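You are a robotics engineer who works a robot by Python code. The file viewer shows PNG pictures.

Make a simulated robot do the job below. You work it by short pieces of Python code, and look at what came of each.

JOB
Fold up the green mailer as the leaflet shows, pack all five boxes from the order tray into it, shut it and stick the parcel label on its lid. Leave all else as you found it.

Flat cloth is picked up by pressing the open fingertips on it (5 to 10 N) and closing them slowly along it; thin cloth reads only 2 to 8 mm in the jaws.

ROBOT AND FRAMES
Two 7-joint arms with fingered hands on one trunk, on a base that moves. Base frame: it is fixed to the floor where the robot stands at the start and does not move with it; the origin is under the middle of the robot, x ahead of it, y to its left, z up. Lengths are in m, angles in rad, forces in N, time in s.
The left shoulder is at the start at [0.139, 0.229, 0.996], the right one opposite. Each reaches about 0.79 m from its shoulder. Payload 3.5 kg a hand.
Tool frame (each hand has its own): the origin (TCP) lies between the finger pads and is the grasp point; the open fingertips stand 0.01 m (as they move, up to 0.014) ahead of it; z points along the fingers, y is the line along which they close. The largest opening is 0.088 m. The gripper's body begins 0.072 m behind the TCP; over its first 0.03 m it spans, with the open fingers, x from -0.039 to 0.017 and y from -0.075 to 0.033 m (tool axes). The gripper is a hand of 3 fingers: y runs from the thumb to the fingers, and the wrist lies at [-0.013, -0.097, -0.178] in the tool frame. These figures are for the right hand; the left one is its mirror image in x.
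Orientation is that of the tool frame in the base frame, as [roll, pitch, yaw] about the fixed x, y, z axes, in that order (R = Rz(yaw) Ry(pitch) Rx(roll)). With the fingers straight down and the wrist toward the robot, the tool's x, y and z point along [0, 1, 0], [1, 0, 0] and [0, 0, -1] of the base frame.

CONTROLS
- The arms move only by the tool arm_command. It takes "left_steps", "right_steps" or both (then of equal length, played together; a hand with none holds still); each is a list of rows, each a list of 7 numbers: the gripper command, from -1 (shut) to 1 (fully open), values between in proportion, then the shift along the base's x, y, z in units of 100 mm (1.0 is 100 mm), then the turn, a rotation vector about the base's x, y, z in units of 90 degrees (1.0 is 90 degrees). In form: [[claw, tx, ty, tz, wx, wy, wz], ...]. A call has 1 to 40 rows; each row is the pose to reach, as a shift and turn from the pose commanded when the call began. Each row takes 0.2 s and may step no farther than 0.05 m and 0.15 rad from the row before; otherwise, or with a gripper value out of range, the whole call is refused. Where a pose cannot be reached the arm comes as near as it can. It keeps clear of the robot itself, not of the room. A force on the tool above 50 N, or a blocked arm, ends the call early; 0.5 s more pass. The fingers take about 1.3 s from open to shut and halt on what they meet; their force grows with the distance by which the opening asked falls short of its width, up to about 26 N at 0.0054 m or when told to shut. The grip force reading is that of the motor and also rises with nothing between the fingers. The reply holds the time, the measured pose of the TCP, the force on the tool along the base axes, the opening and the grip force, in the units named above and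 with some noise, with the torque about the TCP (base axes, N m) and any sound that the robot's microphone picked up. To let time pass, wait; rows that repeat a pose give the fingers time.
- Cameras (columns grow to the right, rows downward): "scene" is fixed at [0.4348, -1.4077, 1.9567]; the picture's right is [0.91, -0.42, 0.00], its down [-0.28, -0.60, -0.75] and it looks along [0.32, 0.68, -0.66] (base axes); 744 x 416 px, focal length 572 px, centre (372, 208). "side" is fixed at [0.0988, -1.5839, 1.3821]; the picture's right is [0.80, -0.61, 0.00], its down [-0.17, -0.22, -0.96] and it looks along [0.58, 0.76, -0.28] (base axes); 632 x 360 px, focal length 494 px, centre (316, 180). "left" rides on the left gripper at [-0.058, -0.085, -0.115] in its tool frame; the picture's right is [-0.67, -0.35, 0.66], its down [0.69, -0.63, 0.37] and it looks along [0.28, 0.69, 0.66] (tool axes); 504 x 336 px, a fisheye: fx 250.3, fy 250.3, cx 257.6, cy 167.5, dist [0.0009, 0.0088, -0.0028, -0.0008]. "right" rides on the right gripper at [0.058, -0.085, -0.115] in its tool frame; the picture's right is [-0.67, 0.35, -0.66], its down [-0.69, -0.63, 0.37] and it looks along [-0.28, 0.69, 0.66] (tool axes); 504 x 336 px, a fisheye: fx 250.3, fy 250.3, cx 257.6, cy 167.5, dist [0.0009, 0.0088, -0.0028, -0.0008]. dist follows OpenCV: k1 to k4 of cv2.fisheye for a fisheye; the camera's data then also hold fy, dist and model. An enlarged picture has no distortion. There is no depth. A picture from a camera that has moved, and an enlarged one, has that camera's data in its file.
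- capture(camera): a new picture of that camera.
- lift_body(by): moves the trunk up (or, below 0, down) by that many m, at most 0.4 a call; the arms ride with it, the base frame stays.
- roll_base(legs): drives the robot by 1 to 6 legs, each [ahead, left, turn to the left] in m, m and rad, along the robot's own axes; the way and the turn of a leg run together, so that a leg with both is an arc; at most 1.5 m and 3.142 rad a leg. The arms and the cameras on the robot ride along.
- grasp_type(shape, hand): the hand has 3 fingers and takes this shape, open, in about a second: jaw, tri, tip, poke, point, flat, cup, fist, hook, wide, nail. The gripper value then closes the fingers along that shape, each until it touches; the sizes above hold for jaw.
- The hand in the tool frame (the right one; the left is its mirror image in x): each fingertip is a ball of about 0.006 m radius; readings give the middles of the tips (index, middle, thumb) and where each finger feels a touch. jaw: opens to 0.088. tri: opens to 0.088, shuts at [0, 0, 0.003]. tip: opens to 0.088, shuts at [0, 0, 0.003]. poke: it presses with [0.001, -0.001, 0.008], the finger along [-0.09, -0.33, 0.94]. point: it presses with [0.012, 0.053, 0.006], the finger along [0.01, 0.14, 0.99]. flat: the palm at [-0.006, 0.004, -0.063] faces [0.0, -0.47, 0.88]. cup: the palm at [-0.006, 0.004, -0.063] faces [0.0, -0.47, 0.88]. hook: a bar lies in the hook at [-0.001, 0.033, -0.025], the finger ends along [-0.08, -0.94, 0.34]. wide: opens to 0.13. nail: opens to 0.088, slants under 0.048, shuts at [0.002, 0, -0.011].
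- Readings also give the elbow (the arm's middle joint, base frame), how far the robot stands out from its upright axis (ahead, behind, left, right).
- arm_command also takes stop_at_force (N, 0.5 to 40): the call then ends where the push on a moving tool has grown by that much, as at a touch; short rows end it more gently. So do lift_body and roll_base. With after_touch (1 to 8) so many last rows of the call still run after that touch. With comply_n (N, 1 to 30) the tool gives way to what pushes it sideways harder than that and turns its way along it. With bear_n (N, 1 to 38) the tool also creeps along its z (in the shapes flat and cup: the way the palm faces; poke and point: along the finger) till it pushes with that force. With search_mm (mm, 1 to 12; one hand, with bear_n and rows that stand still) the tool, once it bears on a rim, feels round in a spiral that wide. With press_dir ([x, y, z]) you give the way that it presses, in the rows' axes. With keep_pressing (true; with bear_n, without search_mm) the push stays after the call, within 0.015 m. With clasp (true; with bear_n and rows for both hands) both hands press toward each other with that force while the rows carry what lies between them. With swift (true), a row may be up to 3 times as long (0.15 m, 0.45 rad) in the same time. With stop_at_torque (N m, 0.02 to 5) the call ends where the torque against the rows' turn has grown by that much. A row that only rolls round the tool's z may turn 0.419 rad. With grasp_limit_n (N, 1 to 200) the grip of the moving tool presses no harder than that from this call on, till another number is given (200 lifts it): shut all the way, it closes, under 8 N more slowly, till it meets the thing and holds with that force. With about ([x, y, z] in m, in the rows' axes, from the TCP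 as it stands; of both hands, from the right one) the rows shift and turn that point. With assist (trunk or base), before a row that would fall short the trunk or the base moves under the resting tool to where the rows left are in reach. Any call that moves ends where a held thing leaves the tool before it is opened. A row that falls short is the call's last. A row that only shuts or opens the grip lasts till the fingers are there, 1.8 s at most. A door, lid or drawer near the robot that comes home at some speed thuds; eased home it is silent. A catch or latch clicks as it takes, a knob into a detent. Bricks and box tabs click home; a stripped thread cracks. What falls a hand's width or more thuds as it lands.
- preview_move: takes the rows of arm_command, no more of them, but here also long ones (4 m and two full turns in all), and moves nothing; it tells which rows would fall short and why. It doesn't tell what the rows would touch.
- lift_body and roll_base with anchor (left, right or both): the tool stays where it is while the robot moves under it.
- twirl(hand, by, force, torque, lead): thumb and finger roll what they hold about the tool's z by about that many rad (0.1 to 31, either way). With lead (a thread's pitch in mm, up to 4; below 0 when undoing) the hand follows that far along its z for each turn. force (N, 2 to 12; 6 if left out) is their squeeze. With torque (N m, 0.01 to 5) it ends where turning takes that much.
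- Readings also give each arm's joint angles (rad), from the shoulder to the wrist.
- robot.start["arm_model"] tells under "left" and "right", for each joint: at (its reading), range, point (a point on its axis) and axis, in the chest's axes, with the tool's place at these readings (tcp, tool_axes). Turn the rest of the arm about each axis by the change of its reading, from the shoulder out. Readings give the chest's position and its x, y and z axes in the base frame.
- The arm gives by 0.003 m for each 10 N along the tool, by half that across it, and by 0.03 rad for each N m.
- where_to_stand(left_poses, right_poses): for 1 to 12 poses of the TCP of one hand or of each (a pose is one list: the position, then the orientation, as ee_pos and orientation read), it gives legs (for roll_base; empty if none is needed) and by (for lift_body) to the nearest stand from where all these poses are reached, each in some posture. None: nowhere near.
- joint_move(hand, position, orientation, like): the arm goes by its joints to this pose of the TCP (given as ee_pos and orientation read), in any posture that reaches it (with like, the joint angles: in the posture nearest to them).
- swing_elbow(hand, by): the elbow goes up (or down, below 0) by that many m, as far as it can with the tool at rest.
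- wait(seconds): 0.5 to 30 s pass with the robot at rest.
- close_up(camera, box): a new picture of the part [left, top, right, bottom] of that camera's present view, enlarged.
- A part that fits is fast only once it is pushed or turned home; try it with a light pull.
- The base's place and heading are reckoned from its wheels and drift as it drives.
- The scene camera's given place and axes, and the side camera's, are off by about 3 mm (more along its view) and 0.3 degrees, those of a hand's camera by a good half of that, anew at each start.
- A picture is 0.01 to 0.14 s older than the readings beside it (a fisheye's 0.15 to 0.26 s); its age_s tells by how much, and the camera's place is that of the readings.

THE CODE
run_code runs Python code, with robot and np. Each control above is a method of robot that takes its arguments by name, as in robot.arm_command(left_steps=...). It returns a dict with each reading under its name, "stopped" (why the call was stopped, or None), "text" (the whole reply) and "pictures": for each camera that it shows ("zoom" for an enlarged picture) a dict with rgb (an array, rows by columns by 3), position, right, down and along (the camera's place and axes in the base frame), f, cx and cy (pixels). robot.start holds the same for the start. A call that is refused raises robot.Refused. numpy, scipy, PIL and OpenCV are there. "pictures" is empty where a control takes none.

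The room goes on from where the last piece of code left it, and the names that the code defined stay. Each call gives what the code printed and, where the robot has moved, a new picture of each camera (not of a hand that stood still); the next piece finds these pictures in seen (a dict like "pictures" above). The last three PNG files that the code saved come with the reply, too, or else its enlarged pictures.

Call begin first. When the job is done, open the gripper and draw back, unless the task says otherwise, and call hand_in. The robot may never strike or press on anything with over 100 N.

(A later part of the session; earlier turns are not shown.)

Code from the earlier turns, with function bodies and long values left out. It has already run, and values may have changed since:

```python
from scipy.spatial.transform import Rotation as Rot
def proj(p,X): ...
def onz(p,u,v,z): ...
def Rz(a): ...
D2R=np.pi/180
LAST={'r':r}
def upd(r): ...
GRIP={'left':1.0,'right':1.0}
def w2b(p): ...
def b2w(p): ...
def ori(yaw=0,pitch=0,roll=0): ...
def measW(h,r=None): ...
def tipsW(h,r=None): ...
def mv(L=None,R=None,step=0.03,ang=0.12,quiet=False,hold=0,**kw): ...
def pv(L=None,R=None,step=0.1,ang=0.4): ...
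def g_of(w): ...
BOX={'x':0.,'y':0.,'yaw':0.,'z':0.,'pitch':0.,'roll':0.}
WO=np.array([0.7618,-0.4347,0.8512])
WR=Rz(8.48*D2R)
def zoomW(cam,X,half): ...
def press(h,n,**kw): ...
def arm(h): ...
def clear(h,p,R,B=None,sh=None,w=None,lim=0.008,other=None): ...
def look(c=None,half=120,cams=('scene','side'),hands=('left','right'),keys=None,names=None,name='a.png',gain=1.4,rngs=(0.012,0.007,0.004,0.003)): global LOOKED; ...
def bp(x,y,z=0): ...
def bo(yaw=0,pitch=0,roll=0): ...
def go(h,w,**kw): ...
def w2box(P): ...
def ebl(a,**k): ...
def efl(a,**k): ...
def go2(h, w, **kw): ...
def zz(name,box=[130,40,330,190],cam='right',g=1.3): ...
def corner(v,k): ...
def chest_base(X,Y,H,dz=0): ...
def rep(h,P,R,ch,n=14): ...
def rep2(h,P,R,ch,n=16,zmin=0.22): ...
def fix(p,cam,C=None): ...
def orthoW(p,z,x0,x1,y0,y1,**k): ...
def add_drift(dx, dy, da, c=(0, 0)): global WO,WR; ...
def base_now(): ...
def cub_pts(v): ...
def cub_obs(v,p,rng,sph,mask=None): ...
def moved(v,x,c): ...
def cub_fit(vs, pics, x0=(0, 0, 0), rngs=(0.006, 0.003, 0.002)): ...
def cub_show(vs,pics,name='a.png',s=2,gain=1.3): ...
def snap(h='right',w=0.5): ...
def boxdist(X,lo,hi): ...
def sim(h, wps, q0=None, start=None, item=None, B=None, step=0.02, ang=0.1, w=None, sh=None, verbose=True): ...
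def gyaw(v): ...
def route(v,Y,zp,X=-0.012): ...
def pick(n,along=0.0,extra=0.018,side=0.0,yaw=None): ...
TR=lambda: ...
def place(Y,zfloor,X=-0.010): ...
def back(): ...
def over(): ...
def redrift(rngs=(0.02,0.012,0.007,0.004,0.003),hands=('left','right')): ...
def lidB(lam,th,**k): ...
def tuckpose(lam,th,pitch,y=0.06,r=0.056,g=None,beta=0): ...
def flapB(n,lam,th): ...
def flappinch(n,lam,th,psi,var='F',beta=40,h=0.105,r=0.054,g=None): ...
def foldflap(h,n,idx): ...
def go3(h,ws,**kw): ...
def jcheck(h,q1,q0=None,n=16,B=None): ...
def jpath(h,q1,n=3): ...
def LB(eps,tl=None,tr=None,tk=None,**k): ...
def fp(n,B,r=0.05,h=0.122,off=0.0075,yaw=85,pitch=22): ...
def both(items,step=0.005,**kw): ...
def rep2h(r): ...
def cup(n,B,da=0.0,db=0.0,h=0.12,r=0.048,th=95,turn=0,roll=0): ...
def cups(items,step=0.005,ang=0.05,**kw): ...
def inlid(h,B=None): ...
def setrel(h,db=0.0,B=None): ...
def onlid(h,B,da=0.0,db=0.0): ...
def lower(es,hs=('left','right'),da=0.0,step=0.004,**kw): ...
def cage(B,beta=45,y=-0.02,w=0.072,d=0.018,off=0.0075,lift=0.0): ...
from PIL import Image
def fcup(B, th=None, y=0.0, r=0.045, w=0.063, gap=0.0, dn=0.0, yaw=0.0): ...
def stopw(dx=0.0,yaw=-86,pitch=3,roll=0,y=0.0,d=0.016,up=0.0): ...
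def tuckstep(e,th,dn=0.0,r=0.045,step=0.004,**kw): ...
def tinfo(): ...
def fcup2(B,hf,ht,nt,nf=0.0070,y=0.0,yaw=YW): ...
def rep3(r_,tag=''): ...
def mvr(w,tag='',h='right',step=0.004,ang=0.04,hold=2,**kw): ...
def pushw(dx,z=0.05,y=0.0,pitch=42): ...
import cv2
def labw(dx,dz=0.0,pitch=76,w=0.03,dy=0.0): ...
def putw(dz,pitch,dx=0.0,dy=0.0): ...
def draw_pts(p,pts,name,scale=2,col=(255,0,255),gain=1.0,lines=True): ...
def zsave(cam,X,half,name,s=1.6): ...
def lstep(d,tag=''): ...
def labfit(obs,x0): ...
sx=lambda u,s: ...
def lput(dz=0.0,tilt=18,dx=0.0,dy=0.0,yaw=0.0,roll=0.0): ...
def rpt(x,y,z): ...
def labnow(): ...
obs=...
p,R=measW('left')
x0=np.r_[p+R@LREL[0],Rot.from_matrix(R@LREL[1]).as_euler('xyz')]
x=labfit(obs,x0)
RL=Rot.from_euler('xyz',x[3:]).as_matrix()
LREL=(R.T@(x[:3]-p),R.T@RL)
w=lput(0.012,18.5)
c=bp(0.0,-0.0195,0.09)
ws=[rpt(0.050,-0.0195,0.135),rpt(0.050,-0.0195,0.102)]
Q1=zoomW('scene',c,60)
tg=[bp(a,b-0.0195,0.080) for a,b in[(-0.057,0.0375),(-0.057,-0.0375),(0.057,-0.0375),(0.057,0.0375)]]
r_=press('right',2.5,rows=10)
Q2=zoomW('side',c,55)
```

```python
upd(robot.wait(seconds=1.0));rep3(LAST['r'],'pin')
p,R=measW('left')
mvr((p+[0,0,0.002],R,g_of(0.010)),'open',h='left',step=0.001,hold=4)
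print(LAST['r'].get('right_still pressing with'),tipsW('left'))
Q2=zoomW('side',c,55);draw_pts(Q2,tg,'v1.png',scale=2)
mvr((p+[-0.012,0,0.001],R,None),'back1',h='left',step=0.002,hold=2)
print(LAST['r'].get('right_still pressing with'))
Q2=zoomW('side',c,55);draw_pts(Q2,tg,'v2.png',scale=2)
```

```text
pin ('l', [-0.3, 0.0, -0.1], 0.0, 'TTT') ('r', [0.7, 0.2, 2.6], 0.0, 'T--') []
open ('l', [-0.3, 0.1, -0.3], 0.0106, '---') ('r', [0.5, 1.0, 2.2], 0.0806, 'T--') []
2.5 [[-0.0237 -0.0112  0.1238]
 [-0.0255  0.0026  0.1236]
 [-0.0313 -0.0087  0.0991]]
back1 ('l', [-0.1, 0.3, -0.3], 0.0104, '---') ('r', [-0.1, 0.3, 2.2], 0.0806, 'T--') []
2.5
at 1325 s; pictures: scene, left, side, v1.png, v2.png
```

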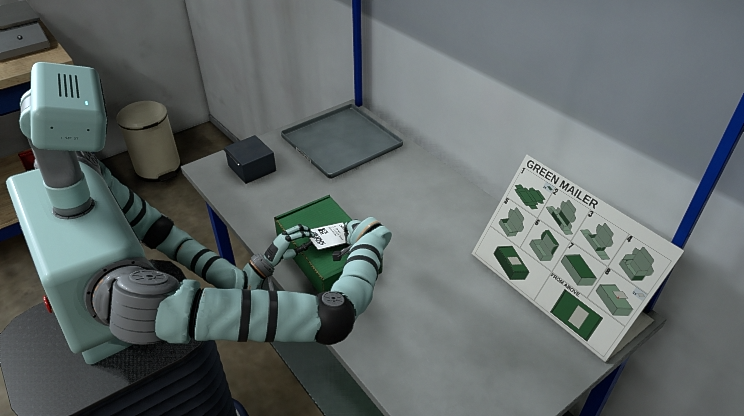

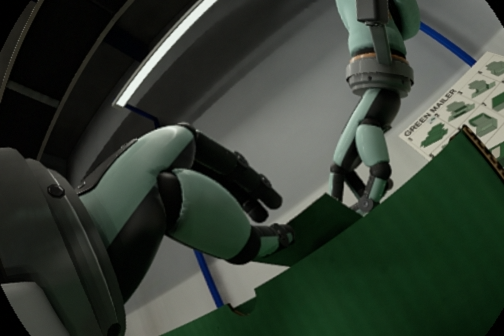

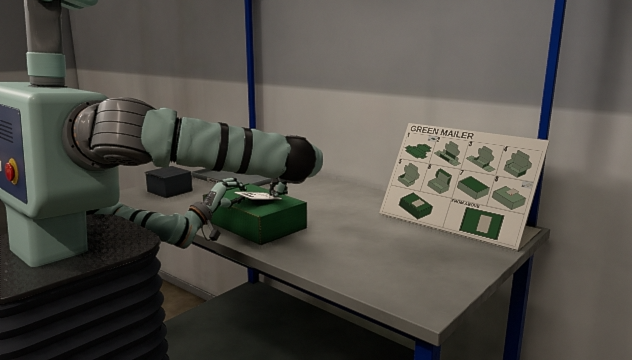

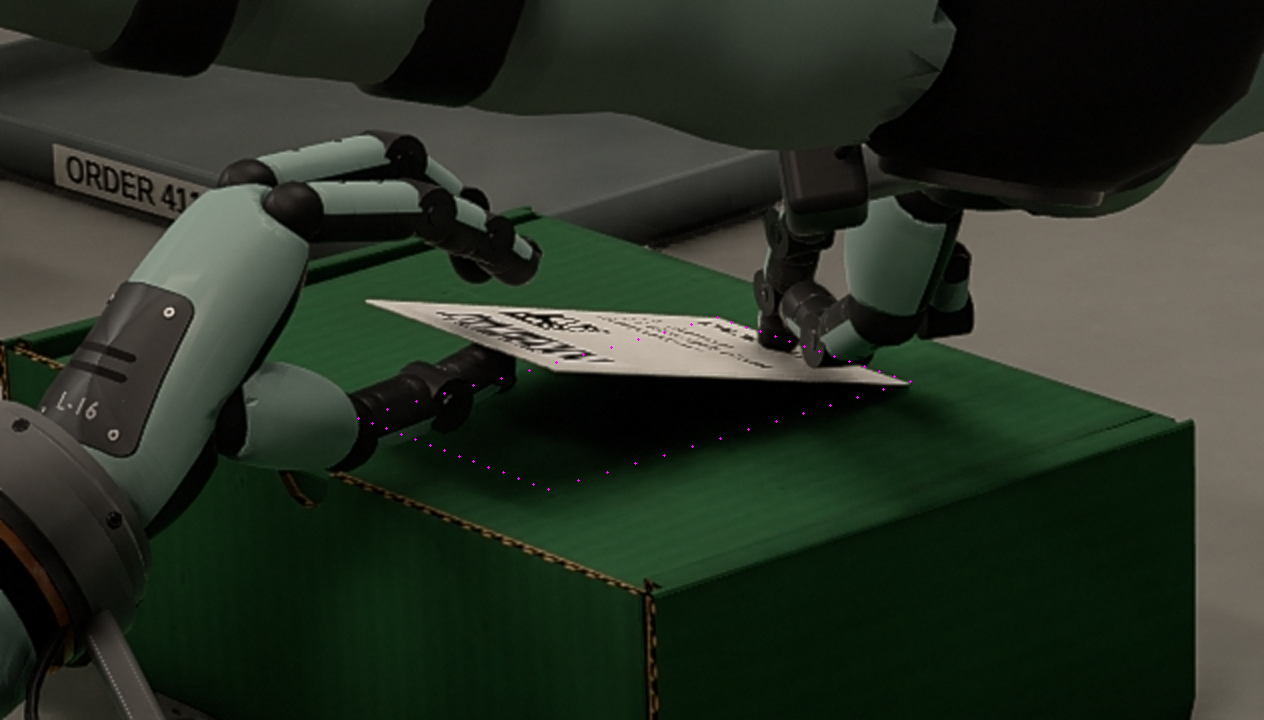

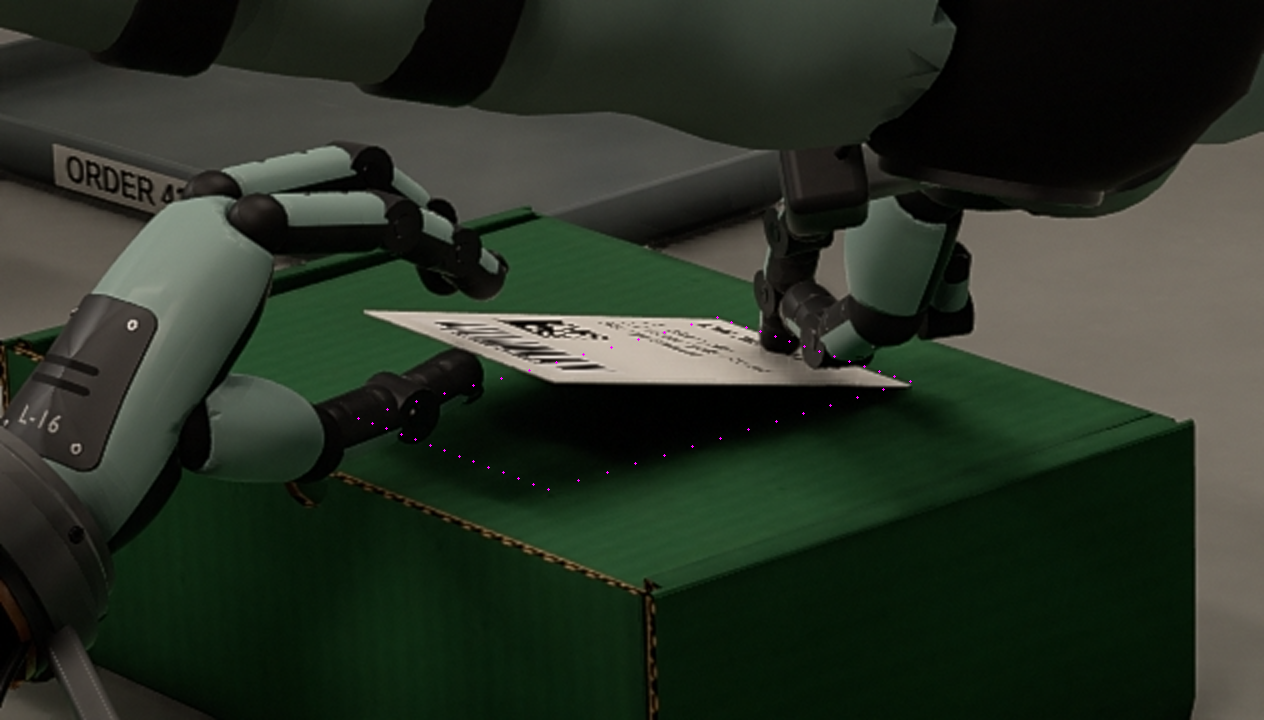

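```python
mvr((p+[-0.030,0,0.001],R,None),'back2',h='left',step=0.0025,hold=3)
print(LAST['r'].get('right_still pressing with'),w2box(tipsW('right')[0]))
Q2=zoomW('side',c,55);draw_pts(Q2,tg,'v2.png',scale=2)
Q1=zoomW('scene',c,60);draw_pts(Q1,tg,'v1.png',scale=2)
```

```text
back2 ('l', [0.1, -0.1, -0.4], 0.0093, '---') ('r', [-0.1, -0.3, 1.3], 0.0, 'T--') []
2.5 [ 0.0501 -0.0216  0.0843]
at 1327 s; pictures: scene, right, left, side, v2.png, v1.png
```

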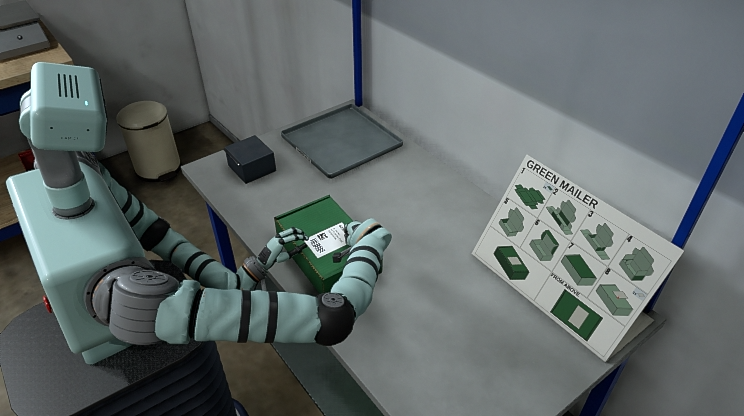

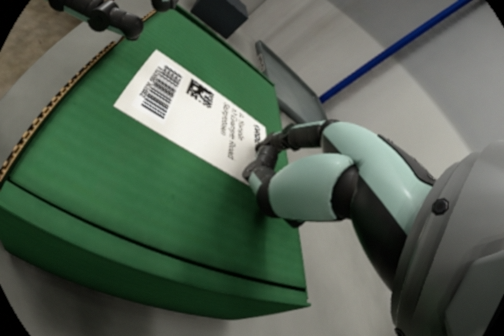

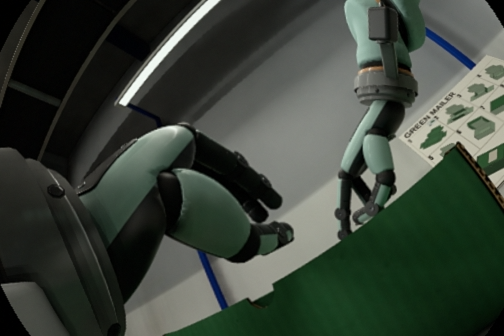

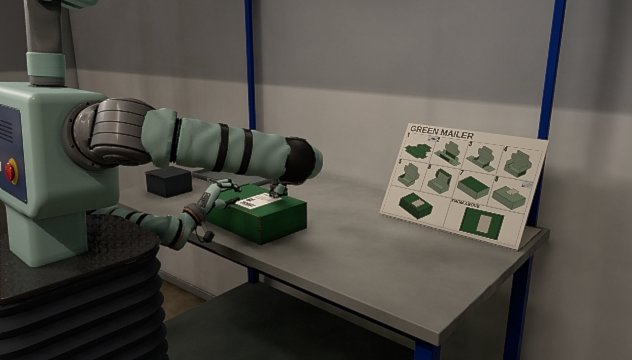

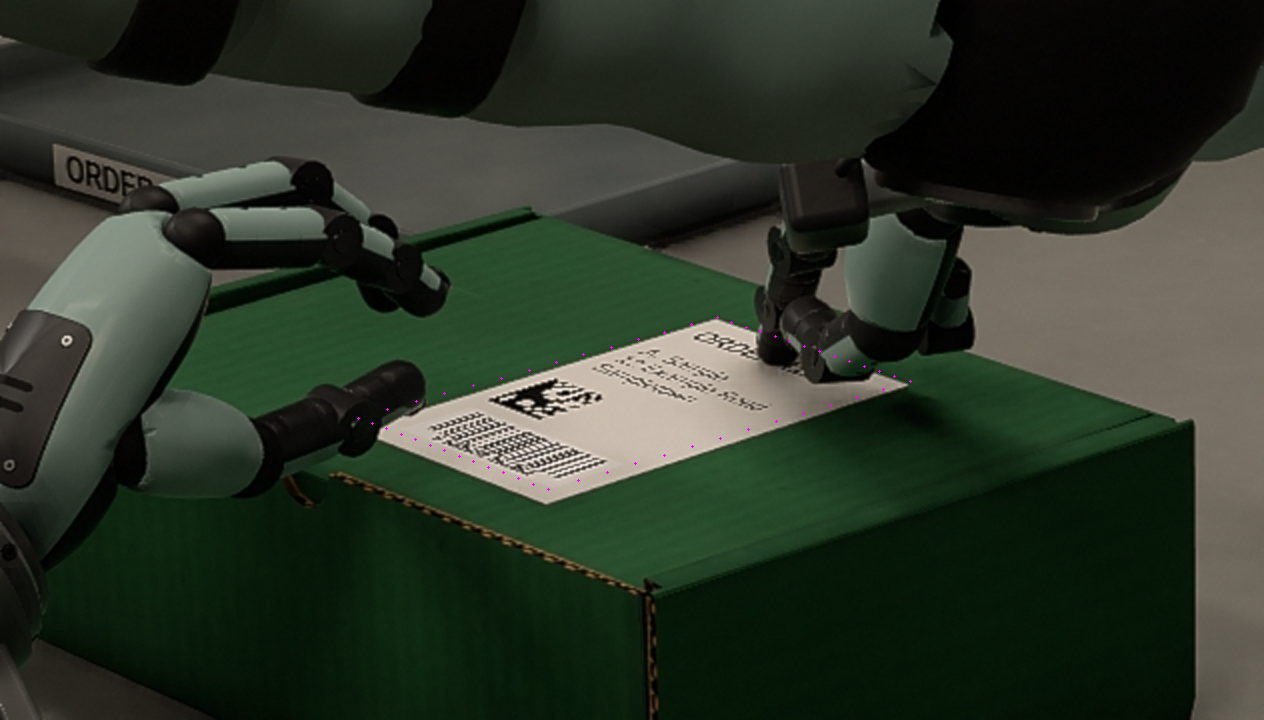

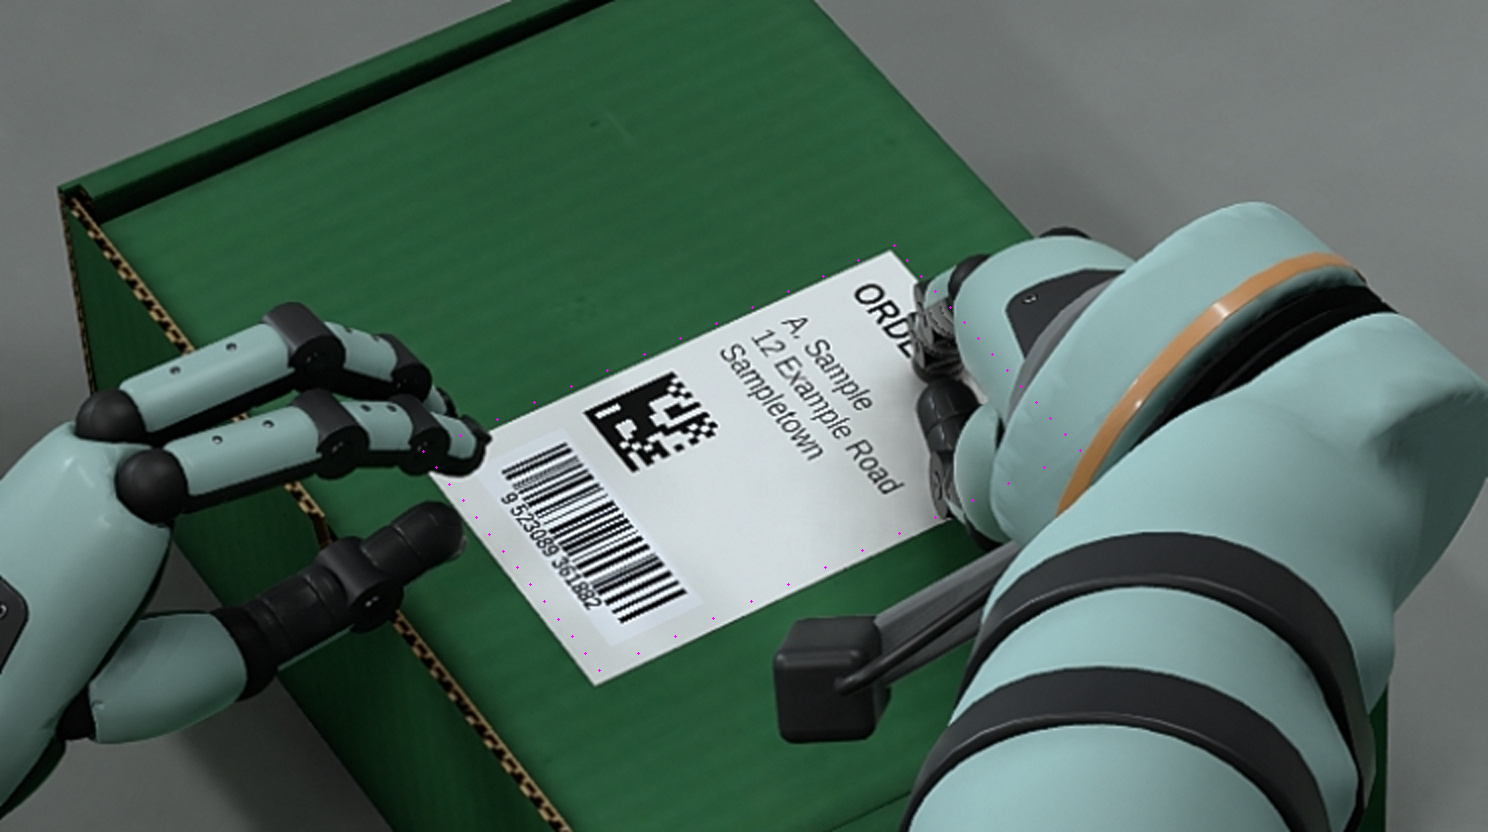

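```python
p,R=measW('left')
path=[(p+[-0.005,0,0.04],R),(np.array([-0.04,0.02,0.21]),ori(0,62,0),1.0),(np.array([-0.03,0.24,0.23]),ori(0,48,0))]
sim('left',path);r_=pv(L=path,step=0.03,ang=0.15)
if 'every row' in r_['text']: go('left',path,step=0.02,ang=0.08)
r_=press('right',6,rows=12);rep3(r_,'far');r_=upd(robot.wait(seconds=1.5));rep3(r_,'far held');print(w2box(tipsW('right')[0]))
```

```text
0 mg 0.58 err 0.0000 e [-0.35  0.27  0.08] [ 0.5  0.2 -1.1  1.7  1.1  1.5 -2. ] {'arm:table': 15, 'hand:front': 6, 'hand:lid': 9, 'hand:tuck': 9}
1 mg 0.45 err 0.0000 e [-0.33  0.28  0.09] [ 0.5  0.2 -0.9  2.1  1.7  1.5 -2.5] {'arm:table': 17}
2 mg 0.11 err 0.0000 e [-0.38  0.48  0.19] [ 0.4  0.9 -0.4  2.4  2.6  1.3 -2.4] {}
13 rows: every row is in reach
left fingertips at the last pose, as now bent (base frame): [[0.694, -0.233, 1.087], [0.692, -0.221, 1.088], [0.678, -0.231, 1.071]]
t=1332.2 stop=None
 l p=[-0.0296  0.2419  0.2294] o=[-0.3 48.3 -0. ] F=[ 0.6  0.7 -0.5] w=0.0812 g=0.1 tip0=[0.0041 0.2372 0.2635]
  > right_still pressing with: 2.5
  > right_touch: [[0.0118, 0.0503, 0.0034], -, -]
  > left joints allow a turn about the tool's z of: [6.109, -1.92]
t=1335.5 stop=None
 r p=[ 0.0524 -0.0609  0.0703] o=[69.1 12.5  0.1] F=[ 0.1 -0.2  5.7] w=0.0001 g=0.0 tip0=[ 0.0606 -0.007   0.0831]
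  > left_mean force: [-0.05, 0.12, -0.09]
  > right_mean force: [0.15, -0.93, 5.18]
  > right_still pressing with: 6
  > right_touch: [[0.0122, 0.0528, 0.0026], -, -]
  > right joints allow a turn about the tool's z of: [0.0, -1.047]
far ('l', [-0.0, 0.1, -0.1], 0.0812, '---') ('r', [0.1, -0.9, 5.2], 0.0001, 'T--') []
far held ('l', [-0.1, -0.0, -0.0], 0.0812, '---') ('r', [-0.0, -0.6, 6.2], 0.0807, 'T--') []
[ 0.0483 -0.019   0.0833]
at 1338 s; pictures: scene, right, left, side
```

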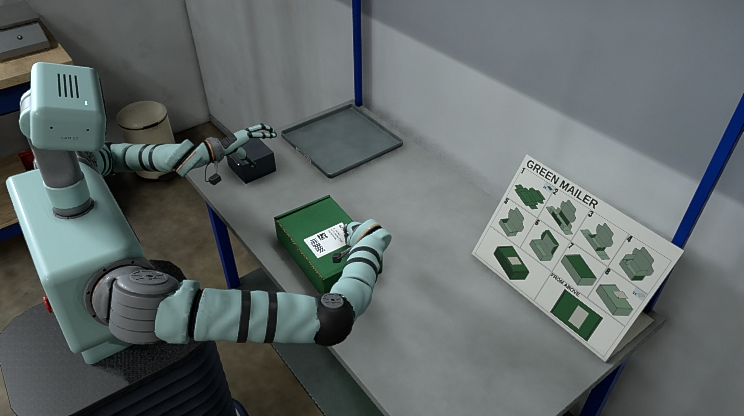

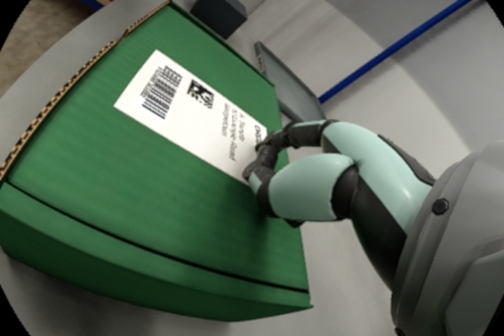

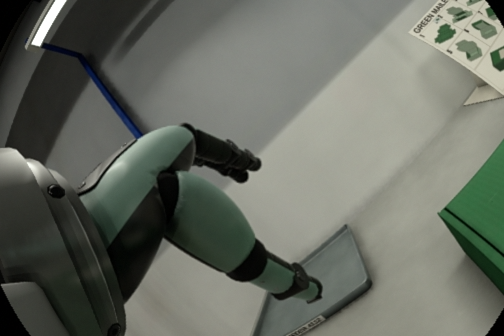

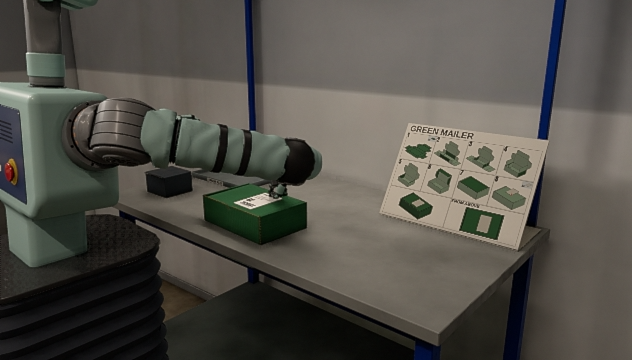

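```python
RP=bo(70,18,0)
def dab(x,y,N=6,z0=0.0875):
    t=w2box(tipsW('right')[0])
    mv(R=[rpt(t[0],t[1],0.096),rpt(x,y,0.096)],step=0.012,quiet=True)
    r_=mv(R=[rpt(x,y,z0)],step=0.004,quiet=True)
    r_=upd(robot.arm_command(right_steps=[[GRIP['right'],0,0,0,0,0,0]]*12,bear_n=N,keep_pressing=True,press_dir=[0,0,-1]))
    s=r_['stopped'];r_=upd(robot.wait(seconds=1.0));rep3(r_,(x,y));print('   tip',w2box(tipsW('right')[0]),s)
dab(0.0,-0.0195)
Q2=zoomW('side',c,75);draw_pts(Q2,tg,'v2.png',scale=2)
```

```text
(0.0, -0.0195) ('l', [0.2, -0.1, -0.3], 0.0812, '---') ('r', [0.2, -0.4, 6.8], 0.0, 'T--') []
   tip [-0.0011 -0.0209  0.0814] None
at 1348 s; pictures: scene, right, side, v2.png
```

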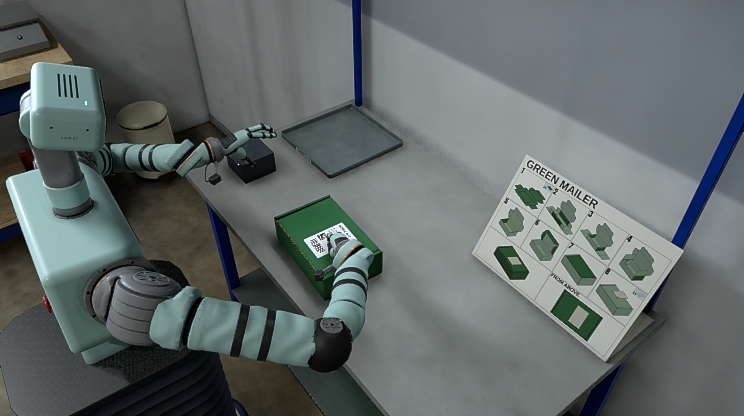

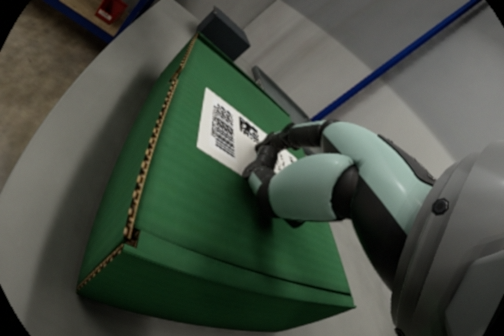

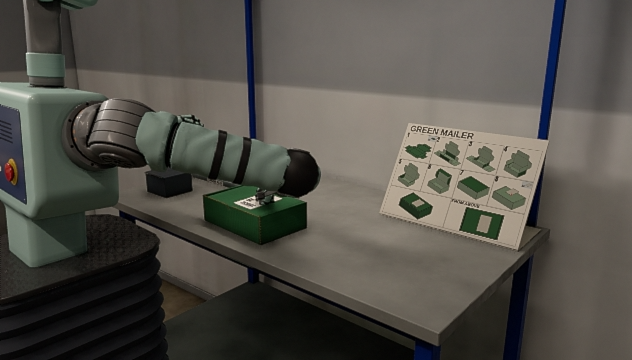

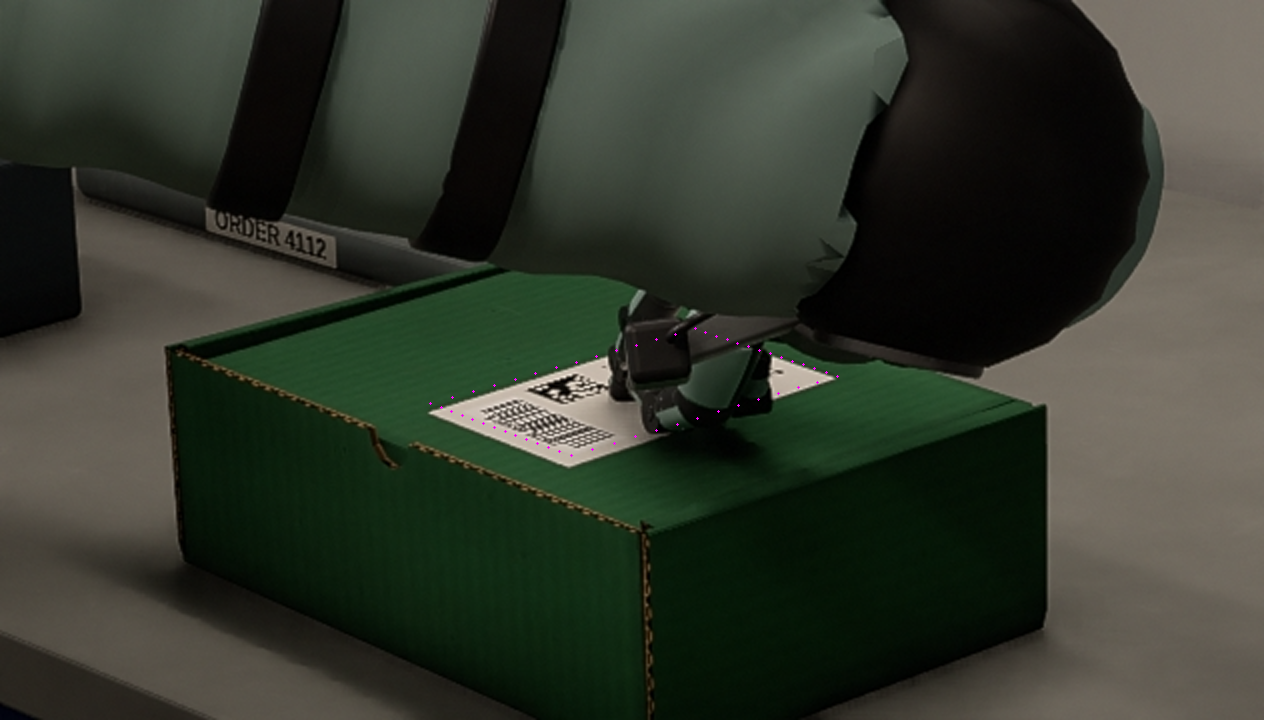

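```python
for x_,y_ in [(0.040,0.004),(0.040,-0.044),(-0.042,-0.044),(-0.042,-0.0195),(-0.042,0.004)]:
    dab(x_,y_,N=6,z0=0.0865 if x_>0 else 0.0845)
t=w2box(tipsW('right')[0])
go('right',[rpt(t[0],t[1],0.11),rpt(0.03,-0.12,0.16)],step=0.02,hold=2)
upd(robot.wait(seconds=0.5))
BOX['lid']=91.5
look(keys='x y yaw',half=100,rngs=(0.005,0.003),name='a.png')
c=bp(0,0,0.07)
Z1=zoomW('scene',c,70);Z2=zoomW('side',c,65)
draw_pts(Z1,tg,'v1.png',scale=2);draw_pts(Z2,tg,'v2.png',scale=2)
```

```text
(0.04, 0.004) ('l', [-0.0, -0.3, -0.1], 0.0812, '---') ('r', [0.4, 0.6, 6.6], 0.0805, 'T--') []
   tip [0.0399 0.0053 0.0826] None
(0.04, -0.044) ('l', [-0.3, 0.2, -0.5], 0.0812, '---') ('r', [-0.3, 0.7, 6.8], 0.0, 'T--') []
   tip [ 0.0394 -0.0444  0.0823] None
(-0.042, -0.044) ('l', [0.1, -0.3, 0.1], 0.0812, '---') ('r', [0.6, -0.7, 6.3], 0.0002, 'T--') []
   tip [-0.0411 -0.0448  0.0809] None
(-0.042, -0.0195) ('l', [-0.2, 0.1, -0.0], 0.0812, '---') ('r', [0.5, -0.7, 6.9], 0.0, 'T--') []
   tip [-0.043  -0.0196  0.0797] None
(-0.042, 0.004) ('l', [-0.1, 0.1, 0.1], 0.0812, '---') ('r', [0.8, -0.2, 6.3], 0.0, 'T--') []
   tip [-0.0437  0.0026  0.0784] None
t=1390.0 stop=None
 r p=[ 0.0355 -0.1603  0.1443] o=[69.8 17.3 -0.3] F=[-0.6  0.1 -0.5] w=0.0805 g=0.2 tip0=[ 0.0424 -0.1104  0.1594]
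  > left_mean force: [-0.11, 0.34, -0.06]
  > right_mean force: [-0.21, -0.34, -0.25]
  > right joints allow a turn about the tool's z of: [0.349, -6.283]
fit {'x': '12.1(0.2)', 'y': '13.9(0.2)', 'yaw': '-0.5(0.1)'} n 929 med 0.74
at 1396 s; pictures: scene, right, side, a.png, v1.png, v2.png
```

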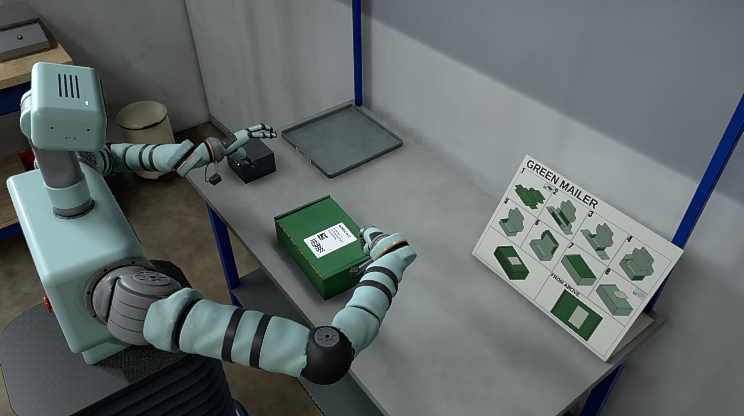

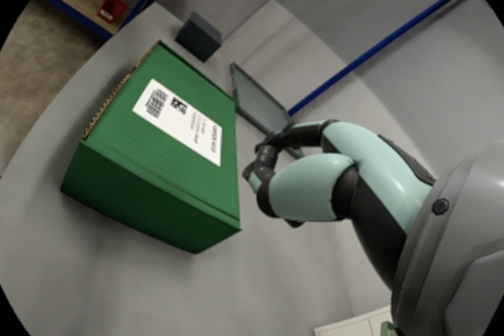

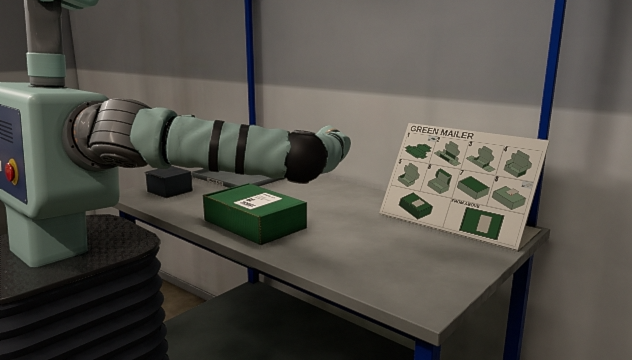

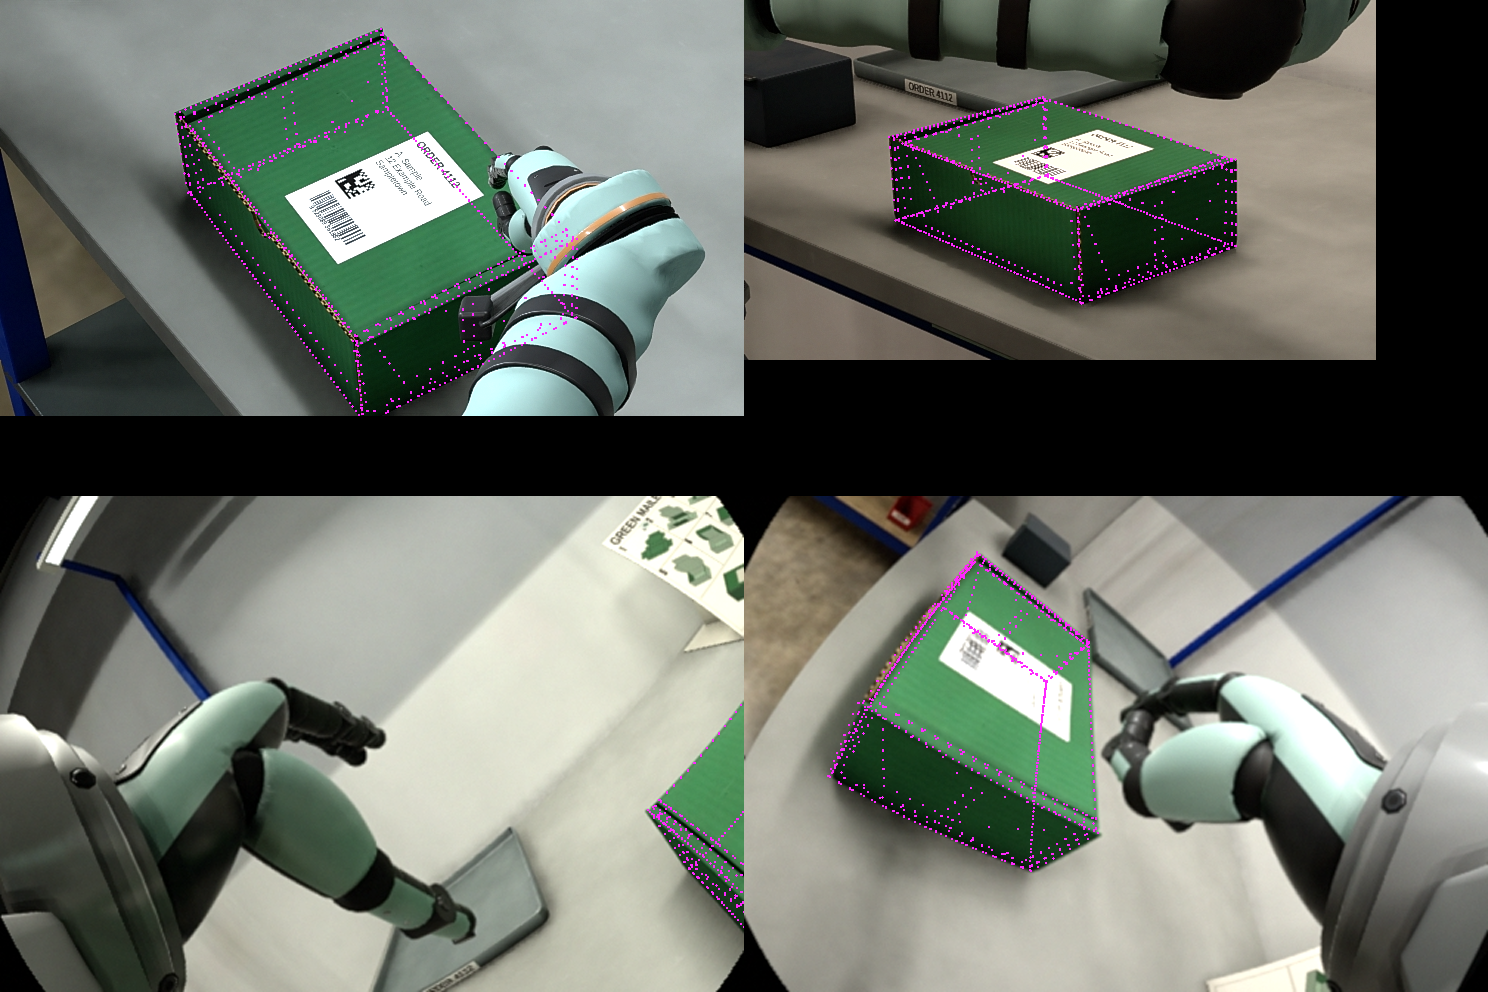

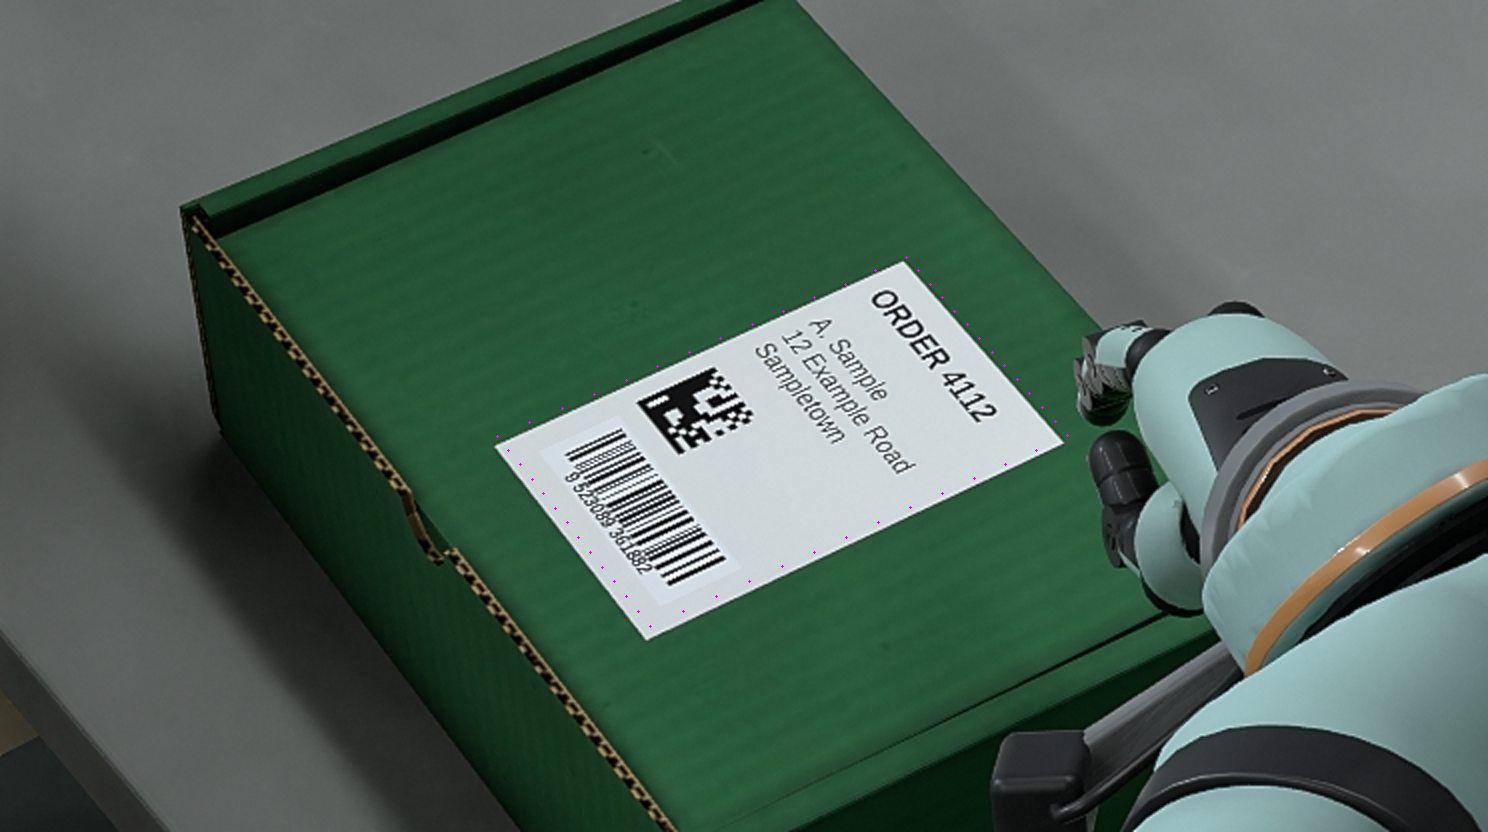

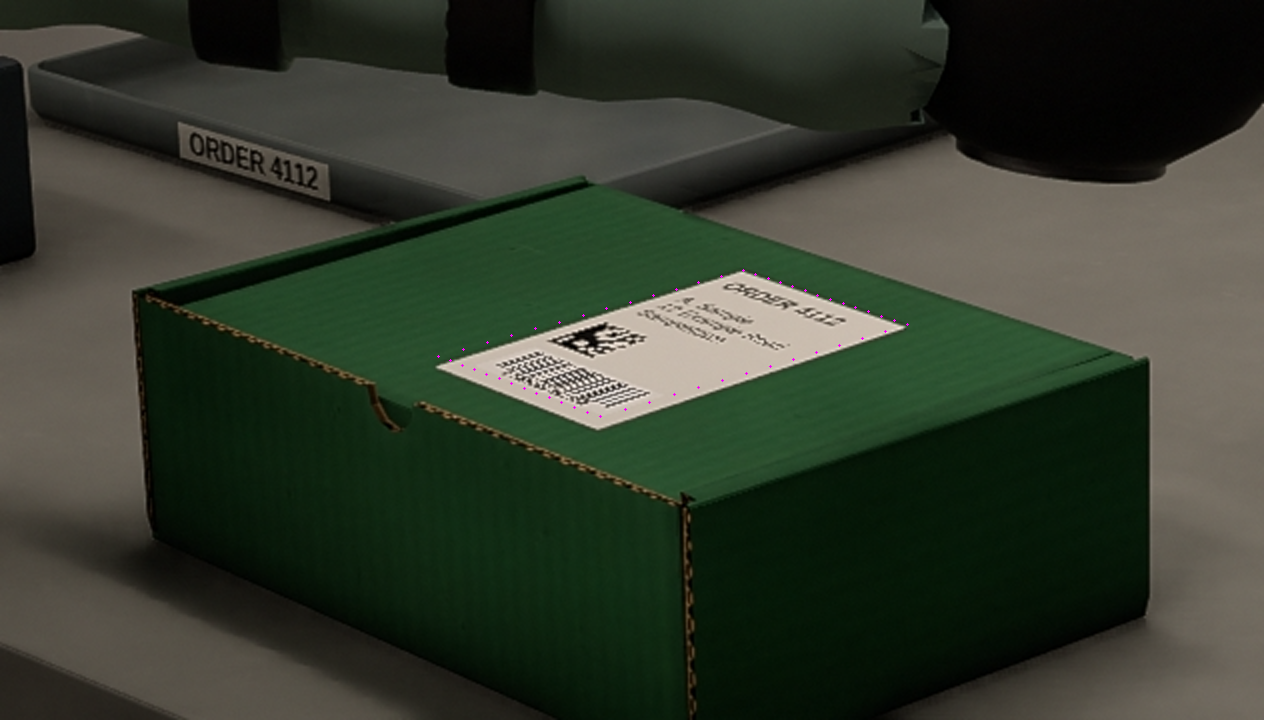

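```python
def whitequad(p,zW=0.077,seed=None):
    g=p['rgb'].astype(float);m=((g.min(2)>0.62*np.percentile(g.min(2),97))&(g.max(2)-g.min(2)<45)).astype(np.uint8)
    m=cv2.morphologyEx(m,cv2.MORPH_CLOSE,np.ones((7,7),np.uint8));n,lab=cv2.connectedComponents(m)
    u,v=proj(p,w2b(bp(0.0,-0.04,zW)))[0];k=lab[int(v),int(u)]
    cnt=max(cv2.findContours((lab==k).astype(np.uint8),cv2.RETR_EXTERNAL,cv2.CHAIN_APPROX_NONE)[0],key=len)[:,0]
    P=np.array([w2box(b2w(onz(p,a,b,WO[2]+zW)))[:2] for a,b in cnt],np.float32);(cx,cy),(w_,h_),a=cv2.minAreaRect(P*1000)
    print('label centre mm (%.1f, %.1f) size %.1f x %.1f angle %.1f'%(cx,cy,w_,h_,(a+45)%90-45))
whitequad(Z1)
B0=dict(BOX)
mv(R=[rpt(0.01,-0.035,0.11),rpt(0.01,-0.035,0.094)],step=0.015,quiet=True);mv(R=[rpt(0.01,-0.035,0.0845)],step=0.003,quiet=True)
r_=press('right',2.5,rows=10)
d=WR@Rz(BOX['yaw']*D2R)@np.array([0,0.002,0])*10
for k in range(3):
    r_=upd(robot.arm_command(right_steps=[[GRIP['right'],*map(float,d*t),0,0,0] for t in (0.7,1.4,2,2.5,2.5,2.5)],bear_n=2.5,keep_pressing=True,press_dir=[0,0,-1]))
    rep3(r_,k);print('   ',w2box(tipsW('right')[0]),r_['stopped'])
t=w2box(tipsW('right')[0])
go3('right',[rpt(t[0],t[1],0.105),rpt(0.03,-0.12,0.16)],step=0.02,hold=1)
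upd(robot.wait(seconds=0.5))
look(keys='x y yaw',half=100,rngs=(0.012,0.005,0.003),name='a.png')
Z3=zoomW('scene',c,70);whitequad(Z3)
im=np.concatenate([Z1['rgb'],Z3['rgb']],0);Image.fromarray(im).resize((1116,1248),Image.LANCZOS).save('v1.png')
```

```text
label centre mm (-1.0, -20.4) size 117.1 x 76.1 angle 0.7
t=1403.6 stop=None
 r p=[ 0.0167 -0.0736  0.0647] o=[69.3 18.2  0.4] F=[ 1.1 -1.4  3.1] w=0.0000 g=0.0 tip0=[ 0.0244 -0.0224  0.0813]
  > left_mean force: [-0.05, 0.09, -0.05]
  > right_mean force: [-0.01, -0.59, 1.99]
  > right_still pressing with: 2.5
  > right_touch: [[0.011, 0.0522, 0.0037], -, -]
  > right joints allow a turn about the tool's z of: [0.0, -4.887]
0 ('l', [-0.0, 0.1, -0.2], 0.0812, '---') ('r', [0.1, -2.0, 3.8], 0.0, 'T--') []
    [ 0.01   -0.0321  0.0823] None
1 ('l', [-0.2, 0.2, -0.3], 0.0812, '---') ('r', [-0.5, -1.0, 2.6], 0.0, 'T--') []
    [ 0.012  -0.0257  0.082 ] None
2 ('l', [0.2, -0.2, 0.4], 0.0812, '---') ('r', [0.1, -1.0, 2.4], 0.0806, 'T--') []
    [ 0.0116 -0.0224  0.0834] None
t=1410.0 stop=None
 r p=[ 0.0169 -0.0579  0.0858] o=[69.5 18.  -0.1] F=[-0.4 -0.4 -0.5] w=0.0000 g=0.1 tip0=[ 0.0241 -0.007   0.1018]
  > right joints allow a turn about the tool's z of: [0.0, -4.887]
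t=1412.1 stop=None
 r p=[ 0.0339 -0.1597  0.1456] o=[69.5 18.  -0.1] F=[ 0.3  0.1 -0.4] w=0.0000 g=0.1 tip0=[ 0.0412 -0.1088  0.1616]
  > right joints allow a turn about the tool's z of: [0.175, -6.283]
fit {'x': '12.2(0.2)', 'y': '13.7(0.2)', 'yaw': '-0.5(0.1)'} n 927 med 0.74
label centre mm (-1.0, -20.2) size 117.0 x 76.1 angle 0.6
at 1417 s; pictures: scene, right, side, a.png, v1.png
```

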